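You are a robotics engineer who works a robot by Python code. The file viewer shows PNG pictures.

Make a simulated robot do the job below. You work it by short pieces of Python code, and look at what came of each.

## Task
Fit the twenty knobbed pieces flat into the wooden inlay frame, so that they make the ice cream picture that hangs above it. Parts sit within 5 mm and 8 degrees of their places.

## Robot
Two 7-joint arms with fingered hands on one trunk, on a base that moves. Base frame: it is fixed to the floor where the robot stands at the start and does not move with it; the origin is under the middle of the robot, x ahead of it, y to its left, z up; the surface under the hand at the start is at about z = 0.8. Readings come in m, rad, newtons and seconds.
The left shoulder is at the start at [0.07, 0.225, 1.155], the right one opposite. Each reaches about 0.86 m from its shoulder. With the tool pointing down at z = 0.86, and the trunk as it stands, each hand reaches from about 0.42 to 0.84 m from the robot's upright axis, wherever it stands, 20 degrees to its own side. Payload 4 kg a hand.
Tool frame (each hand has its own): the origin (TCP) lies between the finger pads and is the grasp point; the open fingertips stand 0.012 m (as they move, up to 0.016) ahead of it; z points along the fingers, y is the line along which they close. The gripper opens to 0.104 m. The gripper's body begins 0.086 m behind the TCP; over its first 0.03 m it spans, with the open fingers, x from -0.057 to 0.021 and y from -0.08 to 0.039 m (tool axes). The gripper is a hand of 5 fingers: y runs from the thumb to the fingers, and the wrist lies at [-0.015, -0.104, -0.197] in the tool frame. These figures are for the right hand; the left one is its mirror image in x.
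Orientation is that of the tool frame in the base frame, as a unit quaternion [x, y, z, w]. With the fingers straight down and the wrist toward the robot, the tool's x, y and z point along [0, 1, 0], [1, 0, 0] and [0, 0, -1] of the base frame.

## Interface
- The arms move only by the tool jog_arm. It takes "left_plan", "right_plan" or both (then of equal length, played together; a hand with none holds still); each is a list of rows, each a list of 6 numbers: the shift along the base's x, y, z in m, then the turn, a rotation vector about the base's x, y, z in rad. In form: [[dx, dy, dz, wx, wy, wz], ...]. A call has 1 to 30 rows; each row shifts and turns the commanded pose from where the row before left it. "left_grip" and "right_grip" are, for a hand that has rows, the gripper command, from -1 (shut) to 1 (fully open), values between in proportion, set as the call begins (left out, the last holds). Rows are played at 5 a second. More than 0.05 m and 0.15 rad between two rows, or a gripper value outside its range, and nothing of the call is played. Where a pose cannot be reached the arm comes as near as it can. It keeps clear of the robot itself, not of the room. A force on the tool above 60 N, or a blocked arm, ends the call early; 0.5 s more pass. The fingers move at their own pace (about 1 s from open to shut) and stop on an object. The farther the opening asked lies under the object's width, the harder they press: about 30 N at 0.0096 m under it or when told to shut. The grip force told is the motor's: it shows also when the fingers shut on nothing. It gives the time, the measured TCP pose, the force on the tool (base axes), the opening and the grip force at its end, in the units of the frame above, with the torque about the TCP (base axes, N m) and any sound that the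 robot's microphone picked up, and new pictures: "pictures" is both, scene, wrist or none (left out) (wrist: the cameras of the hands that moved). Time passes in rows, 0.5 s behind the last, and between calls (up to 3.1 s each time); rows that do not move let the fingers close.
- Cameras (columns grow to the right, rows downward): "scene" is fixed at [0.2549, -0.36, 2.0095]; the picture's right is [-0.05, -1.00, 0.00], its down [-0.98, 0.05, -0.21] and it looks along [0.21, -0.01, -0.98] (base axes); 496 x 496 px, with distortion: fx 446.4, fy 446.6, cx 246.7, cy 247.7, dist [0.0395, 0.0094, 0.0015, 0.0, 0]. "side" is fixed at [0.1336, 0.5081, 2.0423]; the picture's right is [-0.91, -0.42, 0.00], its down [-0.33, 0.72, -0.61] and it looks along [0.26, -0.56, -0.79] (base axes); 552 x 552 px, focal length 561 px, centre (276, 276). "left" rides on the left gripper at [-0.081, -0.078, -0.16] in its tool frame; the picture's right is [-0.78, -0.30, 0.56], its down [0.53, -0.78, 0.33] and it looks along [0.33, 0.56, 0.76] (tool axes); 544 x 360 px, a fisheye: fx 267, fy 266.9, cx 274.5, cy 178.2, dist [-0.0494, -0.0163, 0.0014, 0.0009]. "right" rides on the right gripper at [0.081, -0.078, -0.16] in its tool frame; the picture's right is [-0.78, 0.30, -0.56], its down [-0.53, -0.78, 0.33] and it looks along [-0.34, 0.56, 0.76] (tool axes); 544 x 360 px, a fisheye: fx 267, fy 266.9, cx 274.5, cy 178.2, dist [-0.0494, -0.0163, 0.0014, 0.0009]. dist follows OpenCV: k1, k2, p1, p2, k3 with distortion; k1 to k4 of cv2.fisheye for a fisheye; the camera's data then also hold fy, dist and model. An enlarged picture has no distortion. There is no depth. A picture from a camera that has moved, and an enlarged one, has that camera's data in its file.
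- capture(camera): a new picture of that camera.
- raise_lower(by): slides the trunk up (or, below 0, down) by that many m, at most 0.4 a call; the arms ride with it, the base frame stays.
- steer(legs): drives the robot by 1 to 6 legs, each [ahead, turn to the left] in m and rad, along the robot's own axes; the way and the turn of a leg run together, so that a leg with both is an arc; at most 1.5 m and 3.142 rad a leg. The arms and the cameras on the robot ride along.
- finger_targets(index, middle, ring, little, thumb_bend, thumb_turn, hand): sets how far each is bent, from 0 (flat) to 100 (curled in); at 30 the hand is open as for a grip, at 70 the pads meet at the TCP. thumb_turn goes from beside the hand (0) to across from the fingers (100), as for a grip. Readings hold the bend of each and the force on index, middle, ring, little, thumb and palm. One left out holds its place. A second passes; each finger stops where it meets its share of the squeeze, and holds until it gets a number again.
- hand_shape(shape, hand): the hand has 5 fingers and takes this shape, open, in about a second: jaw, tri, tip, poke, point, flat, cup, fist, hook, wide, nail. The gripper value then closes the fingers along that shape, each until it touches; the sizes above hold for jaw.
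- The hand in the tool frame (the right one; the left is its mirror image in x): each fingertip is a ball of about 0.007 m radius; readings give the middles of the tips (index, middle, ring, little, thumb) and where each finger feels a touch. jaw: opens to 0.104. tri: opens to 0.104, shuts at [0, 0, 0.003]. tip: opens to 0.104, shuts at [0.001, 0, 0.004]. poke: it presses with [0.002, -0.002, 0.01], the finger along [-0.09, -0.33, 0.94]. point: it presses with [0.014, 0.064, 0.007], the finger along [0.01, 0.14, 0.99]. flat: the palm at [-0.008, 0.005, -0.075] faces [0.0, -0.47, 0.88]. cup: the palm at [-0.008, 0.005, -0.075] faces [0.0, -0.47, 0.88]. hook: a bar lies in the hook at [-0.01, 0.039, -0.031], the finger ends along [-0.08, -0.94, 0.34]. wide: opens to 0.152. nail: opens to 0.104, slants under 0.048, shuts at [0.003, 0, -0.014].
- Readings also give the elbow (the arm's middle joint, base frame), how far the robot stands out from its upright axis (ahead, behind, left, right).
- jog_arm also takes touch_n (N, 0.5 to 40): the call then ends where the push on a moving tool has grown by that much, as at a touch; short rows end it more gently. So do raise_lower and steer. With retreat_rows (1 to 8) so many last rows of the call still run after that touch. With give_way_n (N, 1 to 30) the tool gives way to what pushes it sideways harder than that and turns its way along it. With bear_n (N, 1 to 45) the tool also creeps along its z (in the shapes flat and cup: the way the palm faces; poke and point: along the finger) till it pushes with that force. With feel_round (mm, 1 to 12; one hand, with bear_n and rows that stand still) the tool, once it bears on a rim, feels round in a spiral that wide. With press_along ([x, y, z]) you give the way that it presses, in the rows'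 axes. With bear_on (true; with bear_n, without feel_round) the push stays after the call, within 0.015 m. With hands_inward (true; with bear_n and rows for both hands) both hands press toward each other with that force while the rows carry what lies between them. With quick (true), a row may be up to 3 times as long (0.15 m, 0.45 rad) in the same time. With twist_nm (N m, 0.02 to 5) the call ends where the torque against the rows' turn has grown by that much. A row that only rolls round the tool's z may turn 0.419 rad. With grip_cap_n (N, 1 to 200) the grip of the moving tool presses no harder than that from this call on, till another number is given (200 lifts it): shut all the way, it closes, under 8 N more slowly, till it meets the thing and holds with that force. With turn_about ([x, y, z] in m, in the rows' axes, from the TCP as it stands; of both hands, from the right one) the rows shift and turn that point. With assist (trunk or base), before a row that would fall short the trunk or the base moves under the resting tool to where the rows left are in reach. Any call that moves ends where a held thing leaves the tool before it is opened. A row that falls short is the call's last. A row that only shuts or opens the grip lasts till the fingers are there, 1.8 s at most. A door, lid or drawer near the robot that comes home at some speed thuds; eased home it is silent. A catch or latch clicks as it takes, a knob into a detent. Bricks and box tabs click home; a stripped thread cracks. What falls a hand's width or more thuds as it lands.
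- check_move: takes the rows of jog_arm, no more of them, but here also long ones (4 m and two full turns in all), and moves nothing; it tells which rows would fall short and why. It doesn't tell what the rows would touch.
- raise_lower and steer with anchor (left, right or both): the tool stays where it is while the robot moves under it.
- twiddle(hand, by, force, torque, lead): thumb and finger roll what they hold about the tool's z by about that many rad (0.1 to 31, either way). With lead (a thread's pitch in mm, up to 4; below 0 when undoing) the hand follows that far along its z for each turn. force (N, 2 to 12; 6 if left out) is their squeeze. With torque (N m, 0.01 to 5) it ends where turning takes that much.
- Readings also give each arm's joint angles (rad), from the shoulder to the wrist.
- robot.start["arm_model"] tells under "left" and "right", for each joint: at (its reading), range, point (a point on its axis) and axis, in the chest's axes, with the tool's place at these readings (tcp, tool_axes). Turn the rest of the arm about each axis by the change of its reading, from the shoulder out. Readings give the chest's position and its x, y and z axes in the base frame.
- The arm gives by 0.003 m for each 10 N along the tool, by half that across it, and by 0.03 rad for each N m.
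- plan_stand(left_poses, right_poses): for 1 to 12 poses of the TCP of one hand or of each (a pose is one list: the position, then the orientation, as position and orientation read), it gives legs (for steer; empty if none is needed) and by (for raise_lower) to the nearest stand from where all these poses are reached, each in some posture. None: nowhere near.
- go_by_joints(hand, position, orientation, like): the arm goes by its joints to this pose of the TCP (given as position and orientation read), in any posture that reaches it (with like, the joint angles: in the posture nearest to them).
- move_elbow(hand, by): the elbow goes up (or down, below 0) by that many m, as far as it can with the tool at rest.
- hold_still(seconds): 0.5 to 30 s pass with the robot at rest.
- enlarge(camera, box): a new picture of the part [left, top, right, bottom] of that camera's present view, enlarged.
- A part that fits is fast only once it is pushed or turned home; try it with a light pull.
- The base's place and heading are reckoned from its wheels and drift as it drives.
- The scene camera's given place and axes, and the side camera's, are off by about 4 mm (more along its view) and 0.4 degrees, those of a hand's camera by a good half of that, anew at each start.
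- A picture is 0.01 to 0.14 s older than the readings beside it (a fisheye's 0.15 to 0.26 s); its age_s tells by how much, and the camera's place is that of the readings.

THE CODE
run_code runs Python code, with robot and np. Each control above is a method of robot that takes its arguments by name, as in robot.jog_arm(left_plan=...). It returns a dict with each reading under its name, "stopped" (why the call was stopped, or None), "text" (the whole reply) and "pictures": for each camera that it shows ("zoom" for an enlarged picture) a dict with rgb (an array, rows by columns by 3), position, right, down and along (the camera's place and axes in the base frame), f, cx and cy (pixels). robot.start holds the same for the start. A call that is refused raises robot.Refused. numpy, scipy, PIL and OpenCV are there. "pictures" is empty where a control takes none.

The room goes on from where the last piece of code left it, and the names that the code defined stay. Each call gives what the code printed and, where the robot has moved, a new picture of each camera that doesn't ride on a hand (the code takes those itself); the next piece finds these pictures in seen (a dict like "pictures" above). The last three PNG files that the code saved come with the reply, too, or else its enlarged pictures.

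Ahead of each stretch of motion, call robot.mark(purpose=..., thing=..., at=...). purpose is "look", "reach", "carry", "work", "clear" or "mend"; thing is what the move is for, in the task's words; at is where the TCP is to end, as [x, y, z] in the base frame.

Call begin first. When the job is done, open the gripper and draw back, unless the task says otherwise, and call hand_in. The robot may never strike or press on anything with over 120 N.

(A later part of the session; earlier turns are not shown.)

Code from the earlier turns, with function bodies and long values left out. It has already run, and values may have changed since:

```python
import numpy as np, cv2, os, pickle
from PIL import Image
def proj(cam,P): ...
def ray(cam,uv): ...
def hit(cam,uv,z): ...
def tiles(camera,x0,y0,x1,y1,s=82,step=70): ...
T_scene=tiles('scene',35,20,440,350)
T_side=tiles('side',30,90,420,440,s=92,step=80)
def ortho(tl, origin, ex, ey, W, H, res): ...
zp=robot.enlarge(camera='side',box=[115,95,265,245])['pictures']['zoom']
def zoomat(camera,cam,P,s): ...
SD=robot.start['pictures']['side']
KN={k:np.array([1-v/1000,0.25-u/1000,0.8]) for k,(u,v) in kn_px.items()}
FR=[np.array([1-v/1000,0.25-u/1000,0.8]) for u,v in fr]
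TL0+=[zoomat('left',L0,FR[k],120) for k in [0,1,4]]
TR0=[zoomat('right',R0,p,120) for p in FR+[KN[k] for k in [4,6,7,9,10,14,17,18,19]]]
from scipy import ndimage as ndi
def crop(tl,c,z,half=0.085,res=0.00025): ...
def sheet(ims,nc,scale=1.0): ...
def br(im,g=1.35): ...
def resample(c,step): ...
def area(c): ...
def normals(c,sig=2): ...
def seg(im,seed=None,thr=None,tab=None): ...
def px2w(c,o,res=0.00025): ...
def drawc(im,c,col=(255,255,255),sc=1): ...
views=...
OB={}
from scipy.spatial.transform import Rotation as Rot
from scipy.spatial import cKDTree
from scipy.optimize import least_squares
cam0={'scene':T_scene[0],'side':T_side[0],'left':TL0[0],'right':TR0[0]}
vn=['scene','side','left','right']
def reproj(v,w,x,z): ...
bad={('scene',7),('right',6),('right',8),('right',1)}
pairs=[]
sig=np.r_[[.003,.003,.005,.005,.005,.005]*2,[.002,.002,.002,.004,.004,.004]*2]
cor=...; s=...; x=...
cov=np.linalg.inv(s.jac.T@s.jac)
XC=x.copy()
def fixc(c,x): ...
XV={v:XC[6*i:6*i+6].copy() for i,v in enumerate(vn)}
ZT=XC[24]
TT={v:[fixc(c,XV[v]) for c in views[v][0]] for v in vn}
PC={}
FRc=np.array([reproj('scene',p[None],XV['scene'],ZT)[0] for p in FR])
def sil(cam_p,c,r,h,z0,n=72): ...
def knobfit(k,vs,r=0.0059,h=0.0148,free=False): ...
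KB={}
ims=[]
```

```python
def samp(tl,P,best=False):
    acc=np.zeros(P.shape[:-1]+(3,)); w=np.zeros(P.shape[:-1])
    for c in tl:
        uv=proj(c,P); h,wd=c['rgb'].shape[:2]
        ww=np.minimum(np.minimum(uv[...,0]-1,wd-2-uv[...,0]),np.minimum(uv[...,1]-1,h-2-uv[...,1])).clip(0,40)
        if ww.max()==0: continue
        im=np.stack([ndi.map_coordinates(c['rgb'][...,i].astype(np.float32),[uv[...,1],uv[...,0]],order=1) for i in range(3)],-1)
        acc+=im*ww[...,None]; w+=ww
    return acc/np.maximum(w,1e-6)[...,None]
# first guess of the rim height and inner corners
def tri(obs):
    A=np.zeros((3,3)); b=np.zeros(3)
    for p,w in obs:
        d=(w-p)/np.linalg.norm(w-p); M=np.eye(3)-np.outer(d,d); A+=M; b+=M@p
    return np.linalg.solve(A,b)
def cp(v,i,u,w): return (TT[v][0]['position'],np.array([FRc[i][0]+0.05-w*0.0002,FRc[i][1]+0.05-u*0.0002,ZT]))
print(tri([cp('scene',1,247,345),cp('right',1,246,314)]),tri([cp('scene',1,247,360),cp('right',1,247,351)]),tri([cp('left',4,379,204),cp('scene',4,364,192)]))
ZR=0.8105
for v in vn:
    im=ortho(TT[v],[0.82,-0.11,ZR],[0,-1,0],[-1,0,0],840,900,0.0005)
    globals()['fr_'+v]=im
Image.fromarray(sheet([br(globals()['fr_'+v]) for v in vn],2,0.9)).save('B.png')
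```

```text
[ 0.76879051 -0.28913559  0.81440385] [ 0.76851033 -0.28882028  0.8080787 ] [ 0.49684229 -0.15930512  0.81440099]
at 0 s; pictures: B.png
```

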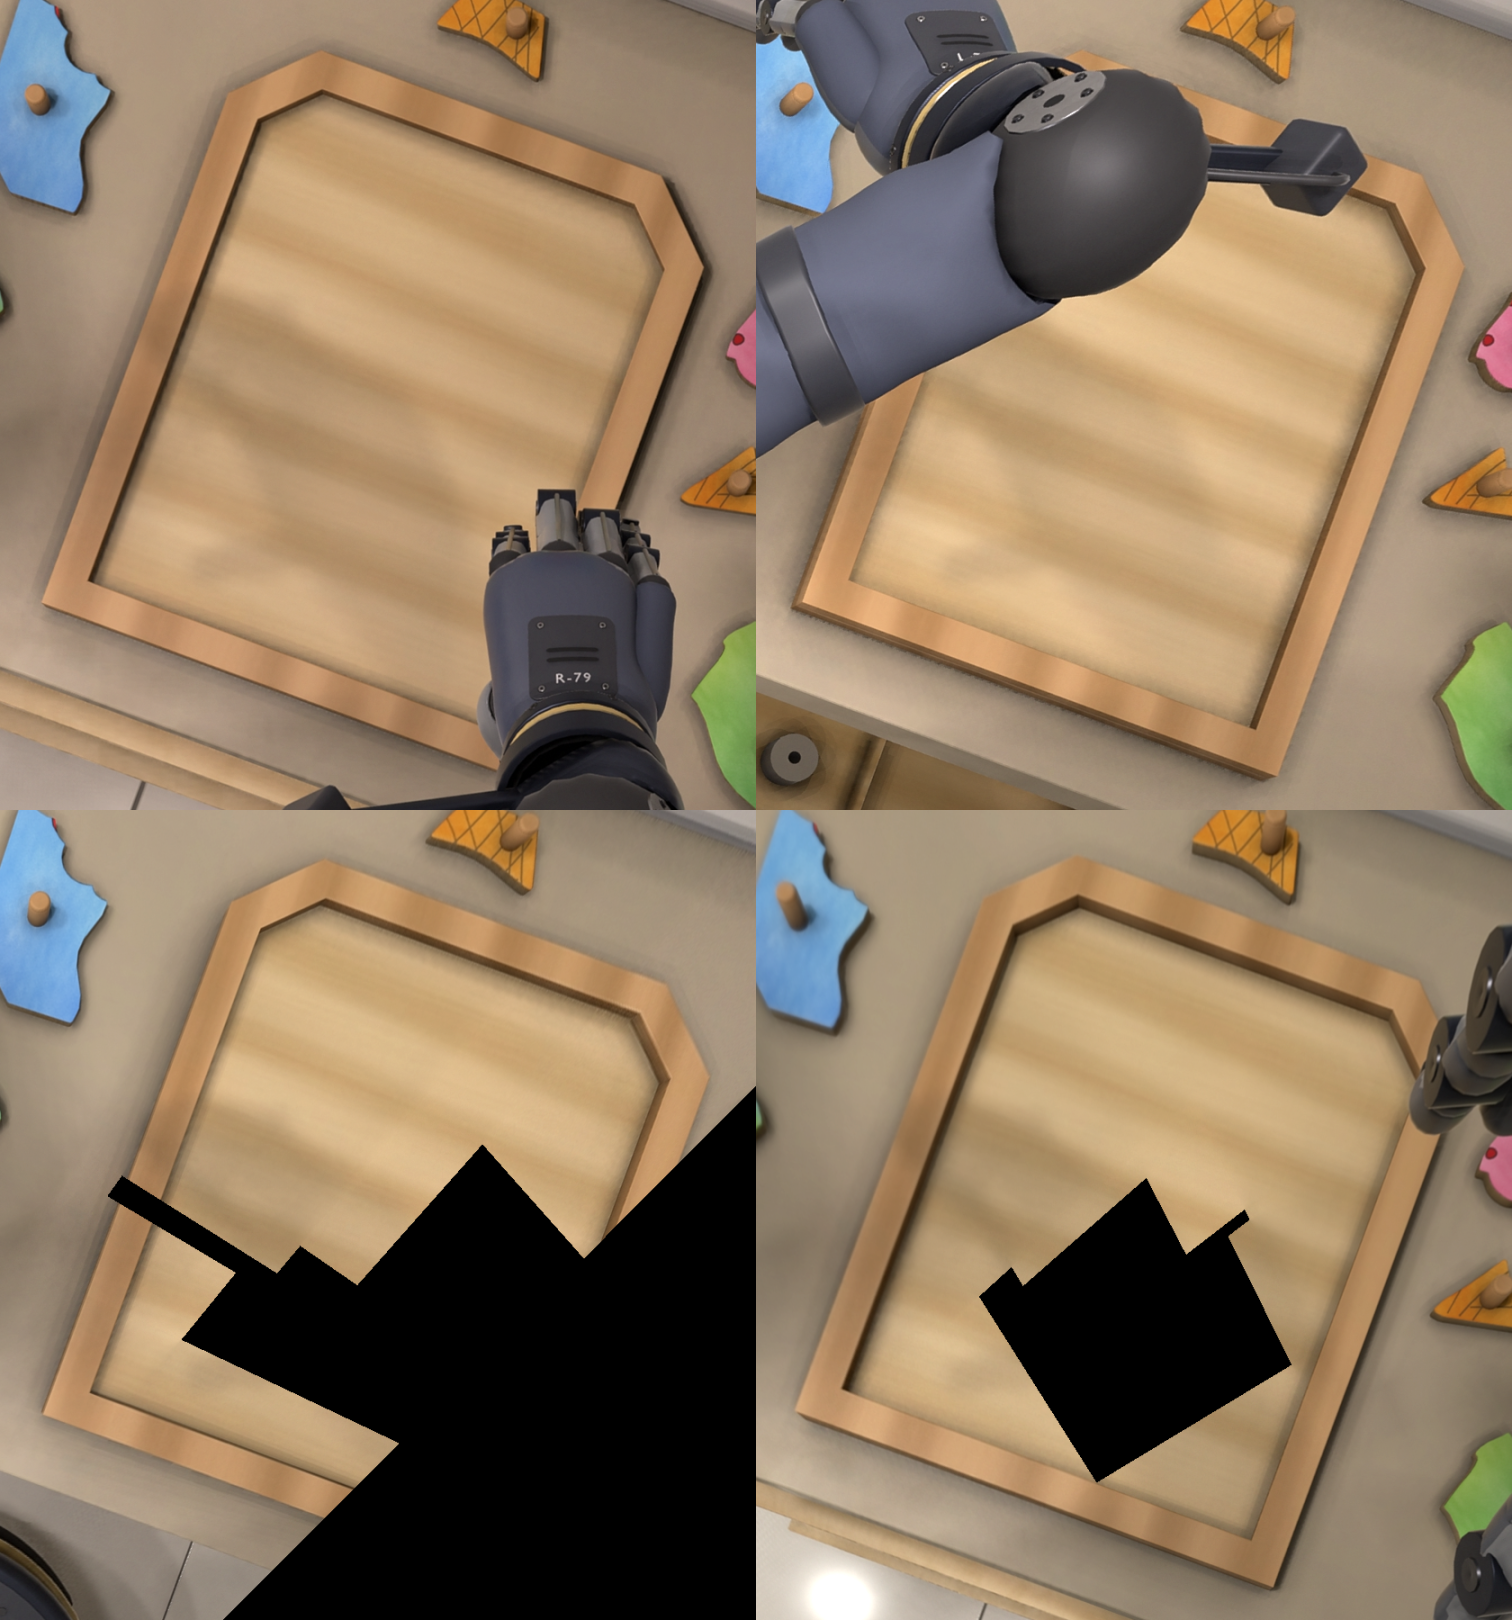

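```python
ZR=0.8144
def g2w(v,u,w):
    P=np.array([0.82-w/0.9*0.0005,-0.11-u/0.9*0.0005,0.8105]); p=TT[v][0]['position']
    return (p+(P-p)*(ZR-p[2])/(P[2]-p[2]))[:2]
FI=np.array([g2w('scene',88,580),g2w('scene',258,119),g2w('scene',322,89),g2w('scene',635,204),g2w('scene',664,269),g2w('side',1256-756,728)])
def edgefit(v,a,b,t0,t1,z,rng=0.002,sign=None):
    d=(b-a)/np.linalg.norm(b-a); n=np.array([-d[1],d[0]]); 
    if (a-FI.mean(0))@n<0: n=-n
    ts=np.linspace(t0,t1,9); s=np.arange(-rng,rng+1e-9,0.0001); out=[]
    for i in range(8):
        tt=np.linspace(ts[i],ts[i+1],25)
        P=a+tt[:,None,None]*(b-a)+s[None,:,None]*n; P=np.concatenate([P,np.full(P.shape[:2]+(1,),z)],-1)
        pr=samp(TT[v],P).mean(0); g=ndi.gaussian_filter1d(pr.mean(1),2,order=1)
        j=g.argmax(); ww=(g-0.5*g[j]).clip(0); ww[abs(np.arange(len(g))-j)>8]=0
        out.append(np.r_[a+tt.mean()*(b-a)+n*(ww*s).sum()/ww.sum(),g[j],(ww*s).sum()/ww.sum()])
    return np.array(out)
E={0:[('scene',.05,.95),('right',.05,.95)],1:[('scene',.15,.85),('right',.15,.85)],2:[('scene',.05,.95),('left',.05,.6),('right',.05,.9)],3:[('side',.15,.85),('left',.15,.85)],4:[('side',.05,.95),('left',.05,.25)],5:[('scene',.4,.95),('left',.65,.95),('side',.05,.95)]}
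EP={}
for i,l in E.items():
    for v,t0,t1 in l:
        e=edgefit(v,FI[i],FI[(i+1)%6],t0,t1,ZR); EP[i,v]=e; print(i,v,np.round(e[:,3]*1000,2),np.round(e[:,2].mean(),1))
```

```text
0 scene [0.39 0.43 0.47 0.44 0.44 0.49 0.52 0.54] 6.1
0 right [0.74 0.76 0.71 0.66 0.68 0.68 0.69 0.7 ] 4.0
1 scene [0.29 0.26 0.23 0.23 0.21 0.19 0.16 0.16] 5.9
1 right [0.21 0.2  0.17 0.19 0.16 0.15 0.14 0.11] 3.7
2 scene [ 0.04  0.05  0.06  0.05  0.05 -0.01 -0.03 -0.01] 5.2
2 left [-0.05 -0.05 -0.05 -0.05 -0.05 -0.07 -0.06 -0.07] 4.3
2 right [-0.09 -0.08 -0.06 -0.06 -0.04 -0.02 -0.01  0.03] 3.3
3 side [-0.3  -0.24 -0.17 -0.1  -0.06  0.02  0.09  0.14] 5.3
3 left [-0.19 -0.15 -0.53 -0.42 -0.34 -0.23 -0.08  0.07] 2.8
4 side [0.05 0.02 0.03 0.02 0.02 0.01 0.02 0.02] 4.9
4 left [-0.11 -0.11 -0.12 -0.13 -0.15 -0.14 -0.12 -0.13] 4.4
5 scene [1.15 1.21 1.2  1.07 1.02 1.14 1.12 0.91] 3.1
5 left [0.64 0.63 0.61 0.59 0.57 0.54 0.48 0.51] 5.4
5 side [1.36 1.37 1.34 1.17 1.21 0.99 1.09 0.97] 1.7
at 0 s; pictures: none, as the robot has not moved
```

```python
def R2(a): return np.array([[np.cos(a),-np.sin(a)],[np.sin(a),np.cos(a)]])
# frame coordinates: X up the picture (away from the robot), Y to the left
def fpoly(H,W,ch): return np.array([[-H/2,W/2],[H/2-ch,W/2],[H/2,W/2-ch],[H/2,-W/2+ch],[H/2-ch,-W/2],[-H/2,-W/2]])
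def fres(q):
    p=fpoly(*q[3:])@R2(q[2]).T+q[:2]; out=[]
    for (i,v),e in EP.items():
        if (i,v) in[(5,'side'),(5,'scene')]: w=0.1
        else: w=1 if v!='right' else 0.4
        a,b=p[i],p[(i+1)%6]; d=(b-a)/np.linalg.norm(b-a); n=np.array([-d[1],d[0]]); out.append(w*(e[:,:2]-a)@n*1000)
    return np.concatenate(out)
s=least_squares(fres,[0.6,-0.33,-0.34,0.3,0.24,0.027],loss='soft_l1',f_scale=0.1,x_scale=0.001); FQ=s.x; print(FQ,np.degrees(FQ[2]),np.std(s.fun))
FP=fpoly(*FQ[3:]); print('frame area',abs(area(FP))*1e6,'pieces',sum(abs(area(PC[k])) for k in PC)*1e6,'perims',sum(np.linalg.norm(PC[k]-np.roll(PC[k],1,0),axis=1).sum() for k in PC)*1e3)
# wall picture
src=np.float32([[139,435],[699,119],[767,739],[295,1048]])/2
Wp,Hp=int(FQ[4]*4000),int(FQ[3]*4000)
M=cv2.getPerspectiveTransform(src-0.25,np.float32([[0,0],[Wp,0],[Wp,Hp],[0,Hp]]))
PIC=cv2.warpPerspective(zp['rgb'],M,(Wp,Hp),flags=cv2.INTER_CUBIC)
pic=br(PIC,1.6)
for xx in range(-120,121,20):
    u=int(Wp/2-xx*4); cv2.line(pic,(u,0),(u,10),(0,0,0)); cv2.putText(pic,str(xx),(u-10,25),0,0.4,(0,0,0))
for xx in range(-140,141,20):
    u=int(Hp/2-xx*4); cv2.line(pic,(0,u),(10,u),(0,0,0)); cv2.putText(pic,str(xx),(12,u+4),0,0.4,(0,0,0))
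Image.fromarray(pic).save('A.png')
PV={k:{5:'side',7:'left',8:'side'}.get(k,'scene') for k in KN}
TEX={k:crop(TT[PV[k]],KB[k],ZT,half=0.1)[0] for k in KN}
LOC={k:resample(PC[k]-KB[k],0.0005) for k in KN}
ims=[]
for k in KN:
    m=np.zeros((800,800),np.uint8); cv2.fillPoly(m,[np.round((0.1-LOC[k][:,::-1])/0.00025).astype(np.int32)],1)
    im=br(TEX[k])*m[...,None]; cv2.putText(im,str(k),(20,80),0,3,(255,255,255),4); ims.append(im)
Image.fromarray(sheet(ims,5,0.4)).save('B.png')
```

```text
[ 0.5961837  -0.32363427 -0.35205503  0.30036266  0.240269    0.02798672] -20.171267397307844 0.07193357362690807
frame area 71384.5785132578 pieces 68893.22698882125 perims 4938.44577551647
at 0 s; pictures: A.png, B.png
```

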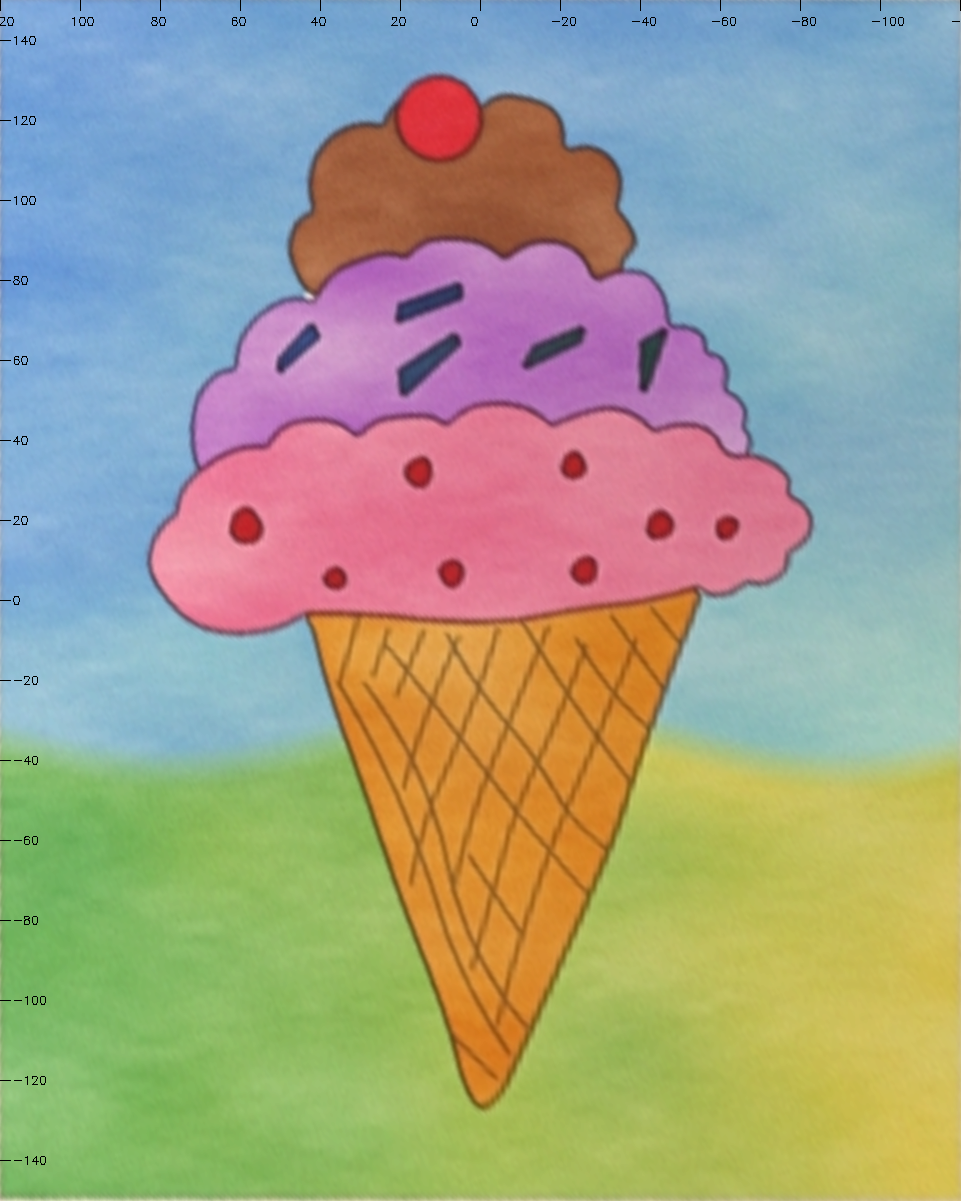

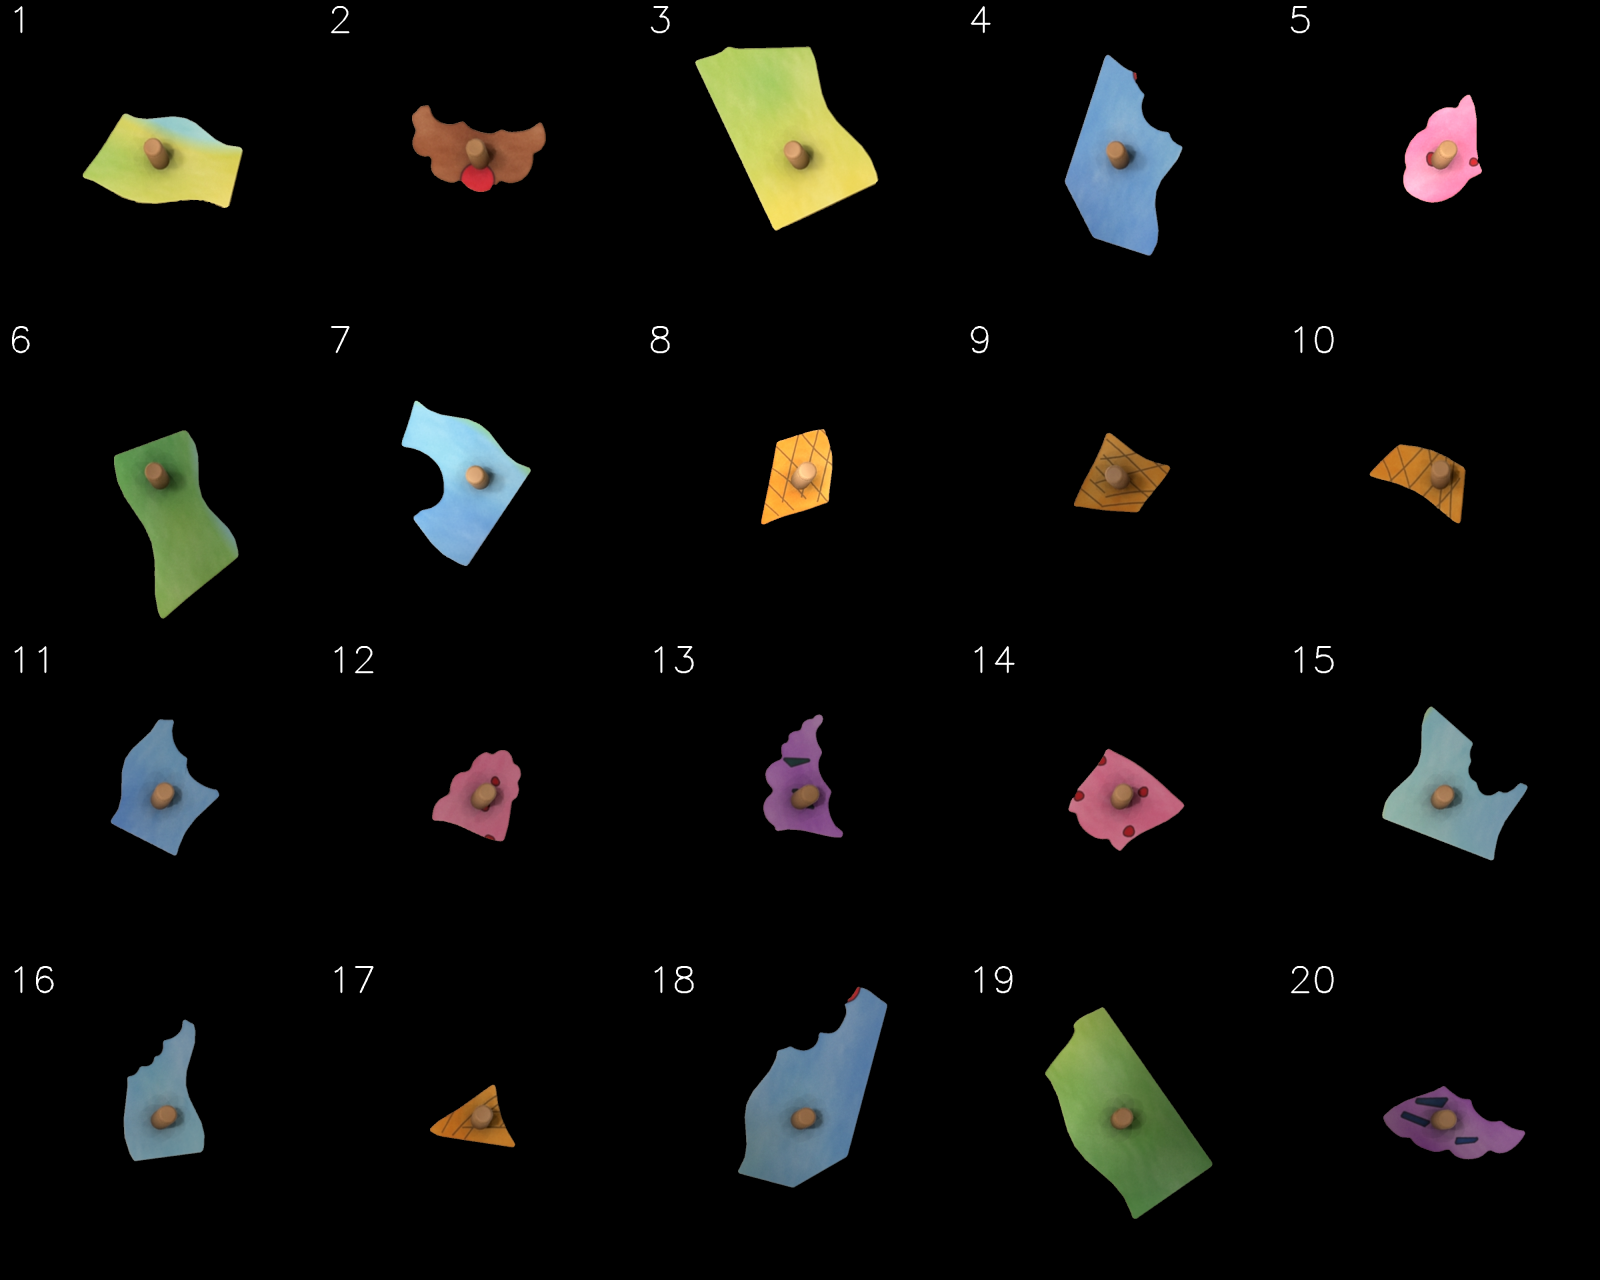

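```python
def feat(im):
    f=np.log(im.astype(np.float32)+10); return np.dstack([f[...,0]-f[...,1],f[...,1]-f[...,2]]),f.mean(2)
P1=cv2.resize(PIC,None,fx=0.5,fy=0.5,interpolation=cv2.INTER_AREA)
pc,pl=feat(P1); ph=pl-cv2.GaussianBlur(pl,(0,0),4)
PF=np.dstack([pc*0.6,ph*3]); PF=cv2.copyMakeBorder(PF,120,120,120,120,cv2.BORDER_REPLICATE)
INIT={1:(-55,-69,13),3:(-122,-85,64.5),4:(123,76,-72),6:(-62,100,70),7:(-18,92,-146.5),11:(65,93,-62.7),15:(-15,-95,111),16:(57,-95,82.5),18:(118,-75,104.8),19:(-118,66,-125)}
for k in [2,5,8,9,10,12,13,14,17,20]:
    t=cv2.resize(TEX[k],None,fx=0.5,fy=0.5,interpolation=cv2.INTER_AREA)[80:320,80:320]
    m=np.zeros((240,240),np.uint8); cv2.fillPoly(m,[np.round((0.06-LOC[k][:,::-1])/0.0005).astype(np.int32)],1); m=cv2.erode(m,np.ones((3,3)))
    cv2.circle(m,(120,120),26,0,-1); m=m.astype(np.float32)
    c,l=feat(t); h=l-cv2.GaussianBlur(l*m,(0,0),4)/np.maximum(cv2.GaussianBlur(m,(0,0),4),1e-3)
    F=np.dstack([c*0.6,h*3]).astype(np.float32); best=[]
    for a in range(-180,180,3):
        M=cv2.getRotationMatrix2D((120,120),a,1); Fr=cv2.warpAffine(F,M,(240,240)); mr=(cv2.warpAffine(m,M,(240,240))>0.9).astype(np.float32)
        r=cv2.matchTemplate(PF,Fr,cv2.TM_SQDIFF,mask=np.dstack([mr]*3))/mr.sum()
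        mn,_,loc,_=cv2.minMaxLoc(r); best.append((round(mn,4),round(Hp/8-loc[1]/2,1),round(Wp/8-loc[0]/2,1),a))
    best.sort(); print(k,best[:4]); INIT[k]=best[0][1:]
def render(SOL,sc=4,outl=True):
    Wr,Hr=int(260*sc),int(320*sc); out=np.full((Hr,Wr,3),30,np.uint8)
    def px(p): return np.stack([Wr/2-p[:,1]*1000*sc,Hr/2-p[:,0]*1000*sc],1)
    for k,q in SOL.items():
        M=cv2.getRotationMatrix2D((400,400),np.degrees(q[2]),sc/4); M[:,2]+=px(q[None,:2])[0]-400
        t=cv2.warpAffine(br(TEX[k]),M,(Wr,Hr)); m=np.zeros((Hr,Wr),np.uint8)
        cv2.fillPoly(m,[np.round(px(LOC[k]@R2(q[2]).T+q[:2])*16).astype(np.int32)],1,shift=4); out[m>0]=t[m>0]
    for k,q in SOL.items(): cv2.putText(out,str(k),tuple((px(q[None,:2])[0]+[25,-10]).astype(int)),0,0.8,(0,0,0),2)
    return drawc(out,px(FP))
SOL={k:np.array([v[0]/1000,v[1]/1000,np.radians(v[2])]) for k,v in INIT.items()}
Image.fromarray(render(SOL)).save('A.png')
```

```text
2 [(0.0064, 108.6, 10.1, -168), (0.0282, 109.1, 9.1, -171), (0.0357, 108.6, 10.6, -165), (0.0594, 109.6, 8.6, -174)]
5 [(0.0142, 16.1, 54.6, -27), (0.0158, 17.1, 54.1, -30), (0.0202, 15.6, 55.1, -24), (0.0228, 17.6, 53.6, -33)]
8 [(0.0271, -21.4, -25.4, 171), (0.0913, -21.4, -24.4, 174), (0.0973, -21.4, -25.9, 168), (0.1013, -32.4, -14.9, -9)]
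9 [(0.03, -24.9, 16.1, -66), (0.0663, -24.4, 16.1, -69), (0.1111, -114.4, -98.4, -60), (0.1111, -105.4, -99.4, -150)]
10 [(0.0274, -64.4, 7.1, -156), (0.0757, -65.4, 6.6, -153), (0.0852, -63.4, 6.6, -159), (0.1034, -63.4, 5.6, -150)]
12 [(0.0235, 22.6, -46.9, -69), (0.0258, 22.1, -46.4, -66), (0.0495, 21.6, -46.4, -63), (0.0495, 25.1, 21.1, -51)]
13 [(0.0277, 64.6, -17.9, -105), (0.0305, 66.1, -18.4, -108), (0.06, 63.6, -17.9, -102), (0.0643, 67.1, -18.4, -111)]
14 [(0.0307, 20.1, -0.9, -141), (0.0434, 20.1, -0.4, -144), (0.0843, 22.6, -12.4, 27), (0.0858, 27.1, 7.6, -15)]
17 [(0.0293, -93.9, -2.4, 75), (0.0547, -92.9, -2.4, 72), (0.0706, -57.9, -16.9, 78), (0.0737, -55.4, -14.9, -153)]
20 [(0.033, 64.6, 25.6, -138), (0.0873, 65.1, 25.1, -141), (0.1238, 64.1, 25.6, -135), (0.1615, 27.6, 22.6, 162)]
at 0 s; pictures: A.png
```

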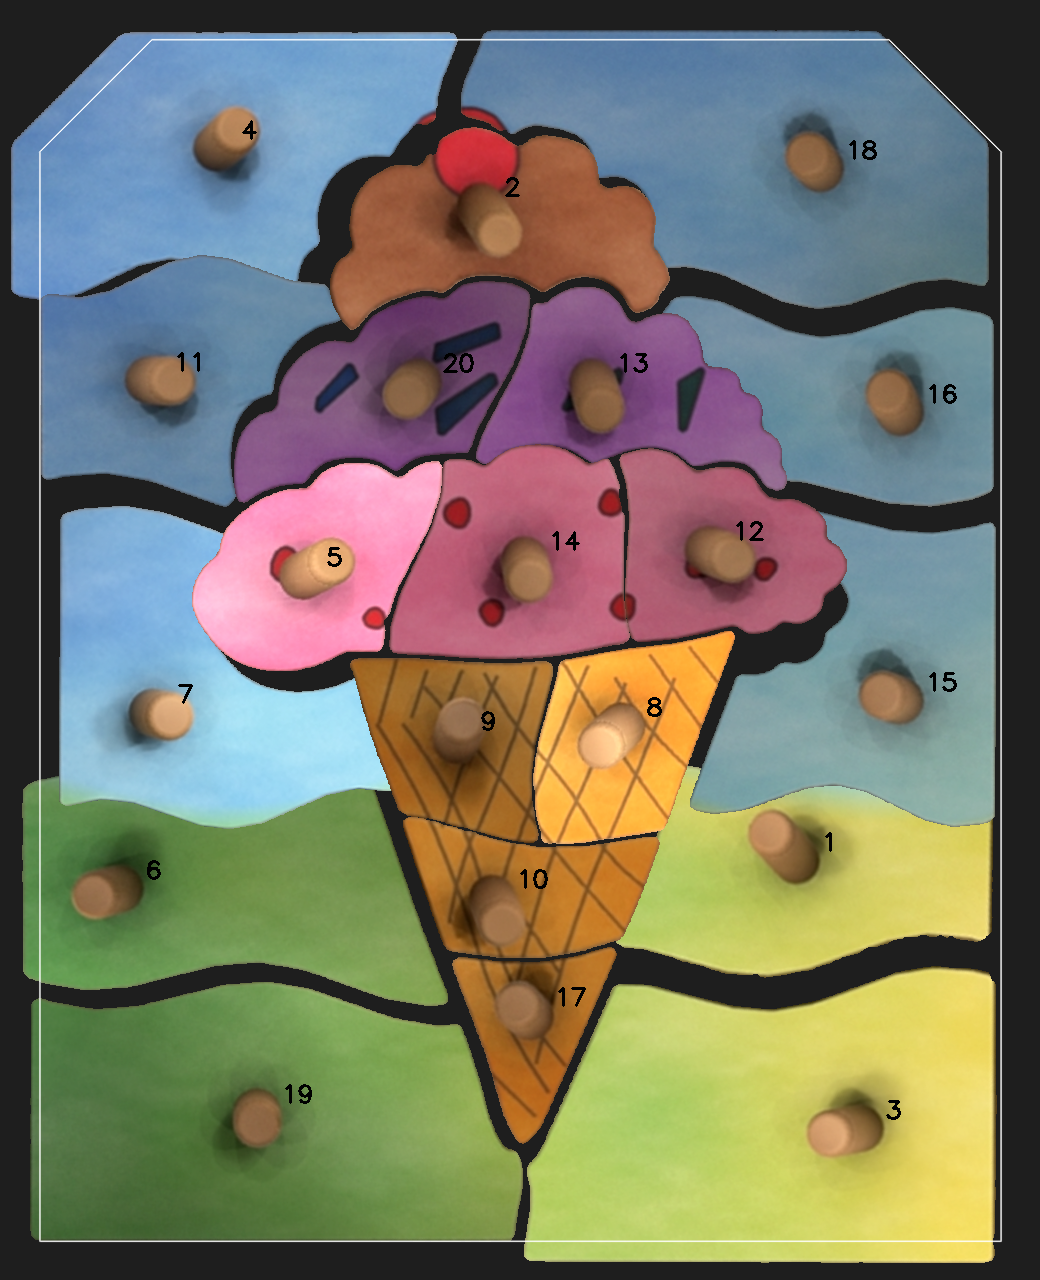

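```python
from scipy.sparse import lil_matrix
ks=list(KN)
for k,d in {4:(-2,-7),18:(-2,-2),16:(3,-1),15:(5,-1),1:(-3,-2),3:(5,-1),19:(0,-2),6:(-3,-4),7:(3,5),11:(-1,-1)}.items(): SOL[k][:2]+=np.array(d)/1000
LN={k:normals(LOC[k]) for k in ks}
FPd=resample(FP,0.0005); FN=-normals(FPd,0.3)
def settle(SOL,LOC,iters=40,rad0=0.006):
    LN={k:normals(LOC[k]) for k in ks}
    g=0.001; gf=0.0005
    for it in range(iters):
        rad=max(0.0022,rad0*(1-it/20))
        W={k:LOC[k]@R2(SOL[k][2]).T+SOL[k][:2] for k in ks}; N={k:LN[k]@R2(SOL[k][2]).T for k in ks}
        W[0]=FPd; N[0]=FN; tr={k:cKDTree(W[k]) for k in W}
        rows=[];rhs=[];info=[]
        for a in ks:
            for b in [0]+ks:
                if a==b: continue
                d,j=tr[b].query(W[a],distance_upper_bound=rad); ok=np.isfinite(d)
                if not ok.any(): continue
                i=np.where(ok)[0]; j=j[ok]; dot=(N[a][i]*N[b][j]).sum(1); sel=dot<-0.9; i=i[sel]; j=j[sel]
                if len(i)==0: continue
                n=N[b][j]; gap=((W[a][i]-W[b][j])*n).sum(1); e=gap-(g if b else gf)
                J=np.zeros((len(i),62)); ia=ks.index(a)*3; ra=W[a][i]-SOL[a][:2]
                J[:,ia:ia+2]=n; J[:,ia+2]=ra[:,0]*n[:,1]-ra[:,1]*n[:,0]
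                if b:
                    ib=ks.index(b)*3; rb=W[b][j]-SOL[b][:2]; J[:,ib:ib+2]=-n; J[:,ib+2]=-(rb[:,0]*n[:,1]-rb[:,1]*n[:,0])
                if it>20: J[:,60 if b else 61]=-1
                w=1/np.sqrt(1+(e/(0.0002 if it>20 else 0.002))**2)*(1.4 if b==0 else 1)
                rows.append(J*w[:,None]); rhs.append(-e*w); info.append((a,b,gap))
        A=np.vstack(rows); r=np.concatenate(rhs); dx=np.linalg.solve(A.T@A+1e-6*np.eye(62),A.T@r)
        for i,k in enumerate(ks): SOL[k]=SOL[k]+dx[3*i:3*i+3]
        g+=dx[60]; gf+=dx[61]
    return SOL,g,gf,info
SOL,g,gf,info=settle(SOL,LOC)
print(g,gf)
print(' | '.join('%d-%d n%d %.2f[%.2f]'%(a,b,len(gap),np.median(gap)*1e3,np.percentile(gap,3)*1e3) for a,b,gap in info if a>b and len(gap)>8))
for k in ks: print(k,np.round(SOL[k][:2]*1000,1),round(np.degrees(SOL[k][2]),1),'turn',round((np.degrees(SOL[k][2]+FQ[2])+180)%360-180,1))
Image.fromarray(render(SOL)).save('A.png')
```

```text
0.000991291236708594 0.0003742807197538722
1-0 n71 0.30[0.19] | 3-0 n367 0.33[0.20] | 3-1 n183 0.75[0.35] | 4-0 n316 0.40[0.32] | 4-2 n115 1.08[0.86] | 6-0 n92 0.34[0.27] | 7-0 n142 0.37[0.34] | 7-5 n135 1.02[0.88] | 7-6 n167 1.02[0.92] | 8-1 n28 0.82[0.78] | 9-5 n12 0.98[0.91] | 9-6 n16 1.07[1.02] | 9-7 n55 1.00[0.91] | 9-8 n85 1.01[0.86] | 10-1 n51 0.94[0.76] | 10-6 n66 0.93[0.81] | 10-8 n55 1.03[0.85] | 10-9 n62 0.93[0.75] | 11-0 n87 0.41[0.39] | 11-2 n15 1.20[1.08] | 11-4 n142 1.00[0.92] | 11-7 n87 0.99[0.94] | 12-8 n49 1.05[0.86] | 13-2 n68 1.01[0.77] | 13-12 n92 1.02[0.91] | 14-5 n94 1.01[0.90] | 14-8 n33 1.04[0.97] | 14-9 n78 0.96[0.80] | 14-12 n87 0.97[0.85] | 14-13 n72 0.96[0.80] | 15-0 n145 0.40[0.34] | 15-1 n151 0.94[0.85] | 15-8 n65 1.05[0.96] | 15-12 n118 0.96[0.85] | 16-0 n84 0.41[0.35] | 16-2 n9 1.09[1.03] | 16-13 n106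 1.04[0.89] | 16-15 n98 0.86[0.77] | 17-3 n99 1.00[0.92] | 17-6 n24 0.88[0.84] | 17-10 n77 1.01[0.86] | 18-0 n343 0.35[0.25] | 18-2 n148 1.04[0.72] | 18-4 n38 0.96[0.87] | 18-16 n161 0.93[0.85] | 19-0 n352 0.38[0.31] | 19-3 n39 0.64[0.60] | 19-6 n211 1.01[0.91] | 19-17 n68 1.05[0.91] | 20-2 n93 1.08[0.77] | 20-5 n104 1.03[0.93] | 20-11 n105 1.03[0.92] | 20-13 n79 0.99[0.91] | 20-14 n9 1.04[0.96]
1 [-56.9 -70.9] 13.8 turn -6.4
2 [107.5   9.5] -168.3 turn 171.5
3 [-116.5  -86.1] 64.7 turn 44.5
4 [120.9  68.4] -72.0 turn -92.2
5 [15.6 54.6] -26.1 turn -46.3
6 [-65.7  95.5] 70.0 turn 49.8
7 [-14.6  96.6] -146.2 turn -166.4
8 [-21.6 -25.7] 170.9 turn 150.7
9 [-24.8  16. ] -66.7 turn -86.9
10 [-64.7   6.6] -155.6 turn -175.8
11 [61.1 92.8] -62.9 turn -83.1
12 [ 22.5 -47. ] -67.3 turn -87.5
13 [ 64.8 -18.3] -106.1 turn -126.3
14 [19.7 -1. ] -142.1 turn -162.3
15 [ -5.5 -96.1] 111.1 turn 90.9
16 [ 60.7 -96.5] 82.5 turn 62.3
17 [-94.1  -2.6] 74.8 turn 54.6
18 [115.5 -77.7] 105.0 turn 84.8
19 [-117.8   63.4] -124.9 turn -145.1
20 [64.  25.3] -137.9 turn -158.0
at 0 s; pictures: A.png
```

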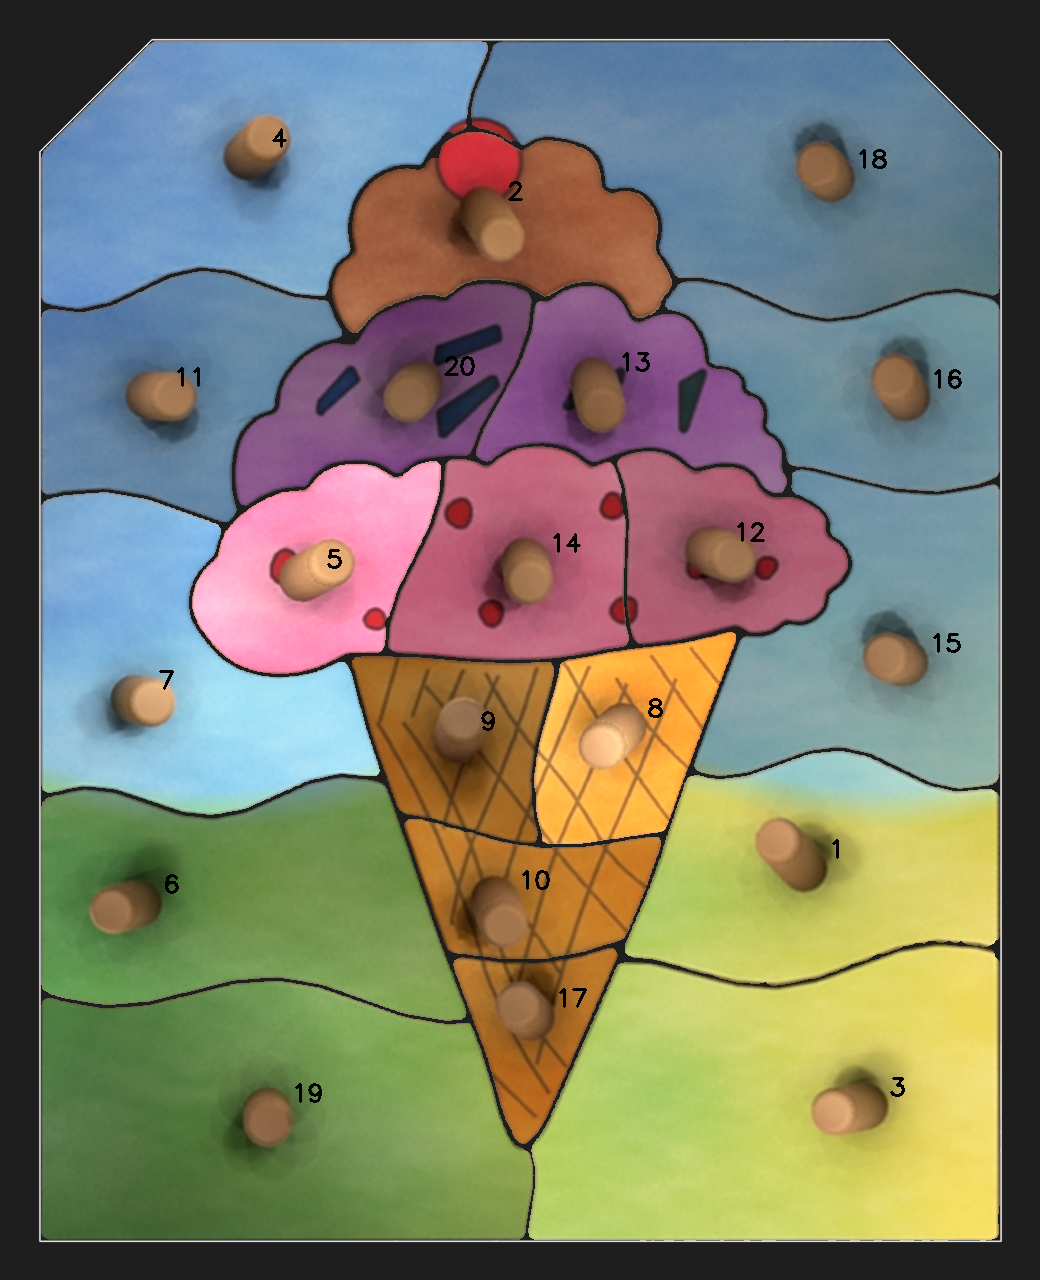

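```python
pickle.dump(dict(SOL=SOL,LOC=LOC,KB=KB,FQ=FQ,XV=XV,ZT=ZT),open('model.pkl','wb'))
AM=robot.start['arm_model']
def fk(h,q):
    m=AM[h]; R=np.eye(3); t=np.zeros(3); pts=[];axs=[]
    for i in range(7):
        p=np.array(m['point'][i]); a=np.array(m['axis'][i]); a=a/np.linalg.norm(a)
        pts.append(R@p+t); axs.append(R@a)
        th=q[i]-m['at'][i]; K=np.array([[0,-a[2],a[1]],[a[2],0,-a[0]],[-a[1],a[0],0]])
        Ri=np.eye(3)+np.sin(th)*K+(1-np.cos(th))*K@K
        t=R@(p-Ri@p)+t; R=R@Ri
    return R@np.array(m['tcp'])+t, R@np.array(m['tool_axes']).T, np.array(pts), np.array(axs)
RD=np.array([[0,1,0],[1,0,0],[0,0,-1.]])
def Ryaw(a): return Rot.from_rotvec([0,0,a]).as_matrix()@RD
r=robot.check_move(right_plan=[[0,0,-0.2,0,0,0],[0,0,0,0,0,1.0],[0,0,0,0,0,0.5],[0,0,0,0,0,0.5],[0,0,0,0,0,0.5],[0,0,0,0,0,0.5]]); print({k:v for k,v in r.items() if k!='pictures'})
r=robot.check_move(right_plan=[[0,0,-0.2,0,0,0],[0,0,0,0,0,-1.0],[0,0,0,0,0,-0.5],[0,0,0,0,0,-0.5],[0,0,0,0,0,-0.5],[0,0,0,0,0,-0.5]]); print(r['text'])
im=ortho(TT['scene'],[1.1,0.3,0.7994],[0,-1,0],[-1,0,0],1400,1000,0.001)
im2=ortho(TT['side'],[1.1,0.3,0.7994],[0,-1,0],[-1,0,0],1400,1000,0.001)
Image.fromarray(br(im)).save('A.png'); Image.fromarray(br(im2)).save('B.png')
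Image.fromarray(cv2.resize(br(SD['rgb']),None,fx=2,fy=2,interpolation=cv2.INTER_CUBIC)).save('C.png')
```

```text
{'stopped': None, 'text': 'every row is in reach\nright fingertips at the last pose, as now bent (base frame): [[0.352, -0.393, 0.842], [0.353, -0.376, 0.841], [0.356, -0.359, 0.845], [0.36, -0.345, 0.864], [0.469, -0.404, 0.844]]', 'every row is in reach': '', 'right fingertips at the last pose, as now bent (base frame)': [[0.352, -0.393, 0.842], [0.353, -0.376, 0.841], [0.356, -0.359, 0.845], [0.36, -0.345, 0.864], [0.469, -0.404, 0.844]]}
right hand would fall short: row 5, 6 (row 5: joint 6, 7 at its end (1 is at the shoulder); short by 0.002 m and 0.262 rad; another posture of the arm reaches the last pose; with assist the robot looks for a place from which the rows are in reach)
right fingertips at the last pose, as now bent (base frame): [[0.354, -0.41, 0.842], [0.35, -0.393, 0.841], [0.348, -0.376, 0.845], [0.348, -0.361, 0.864], [0.469, -0.387, 0.844]]
at 0 s; pictures: scene, side, A.png, B.png, C.png
```

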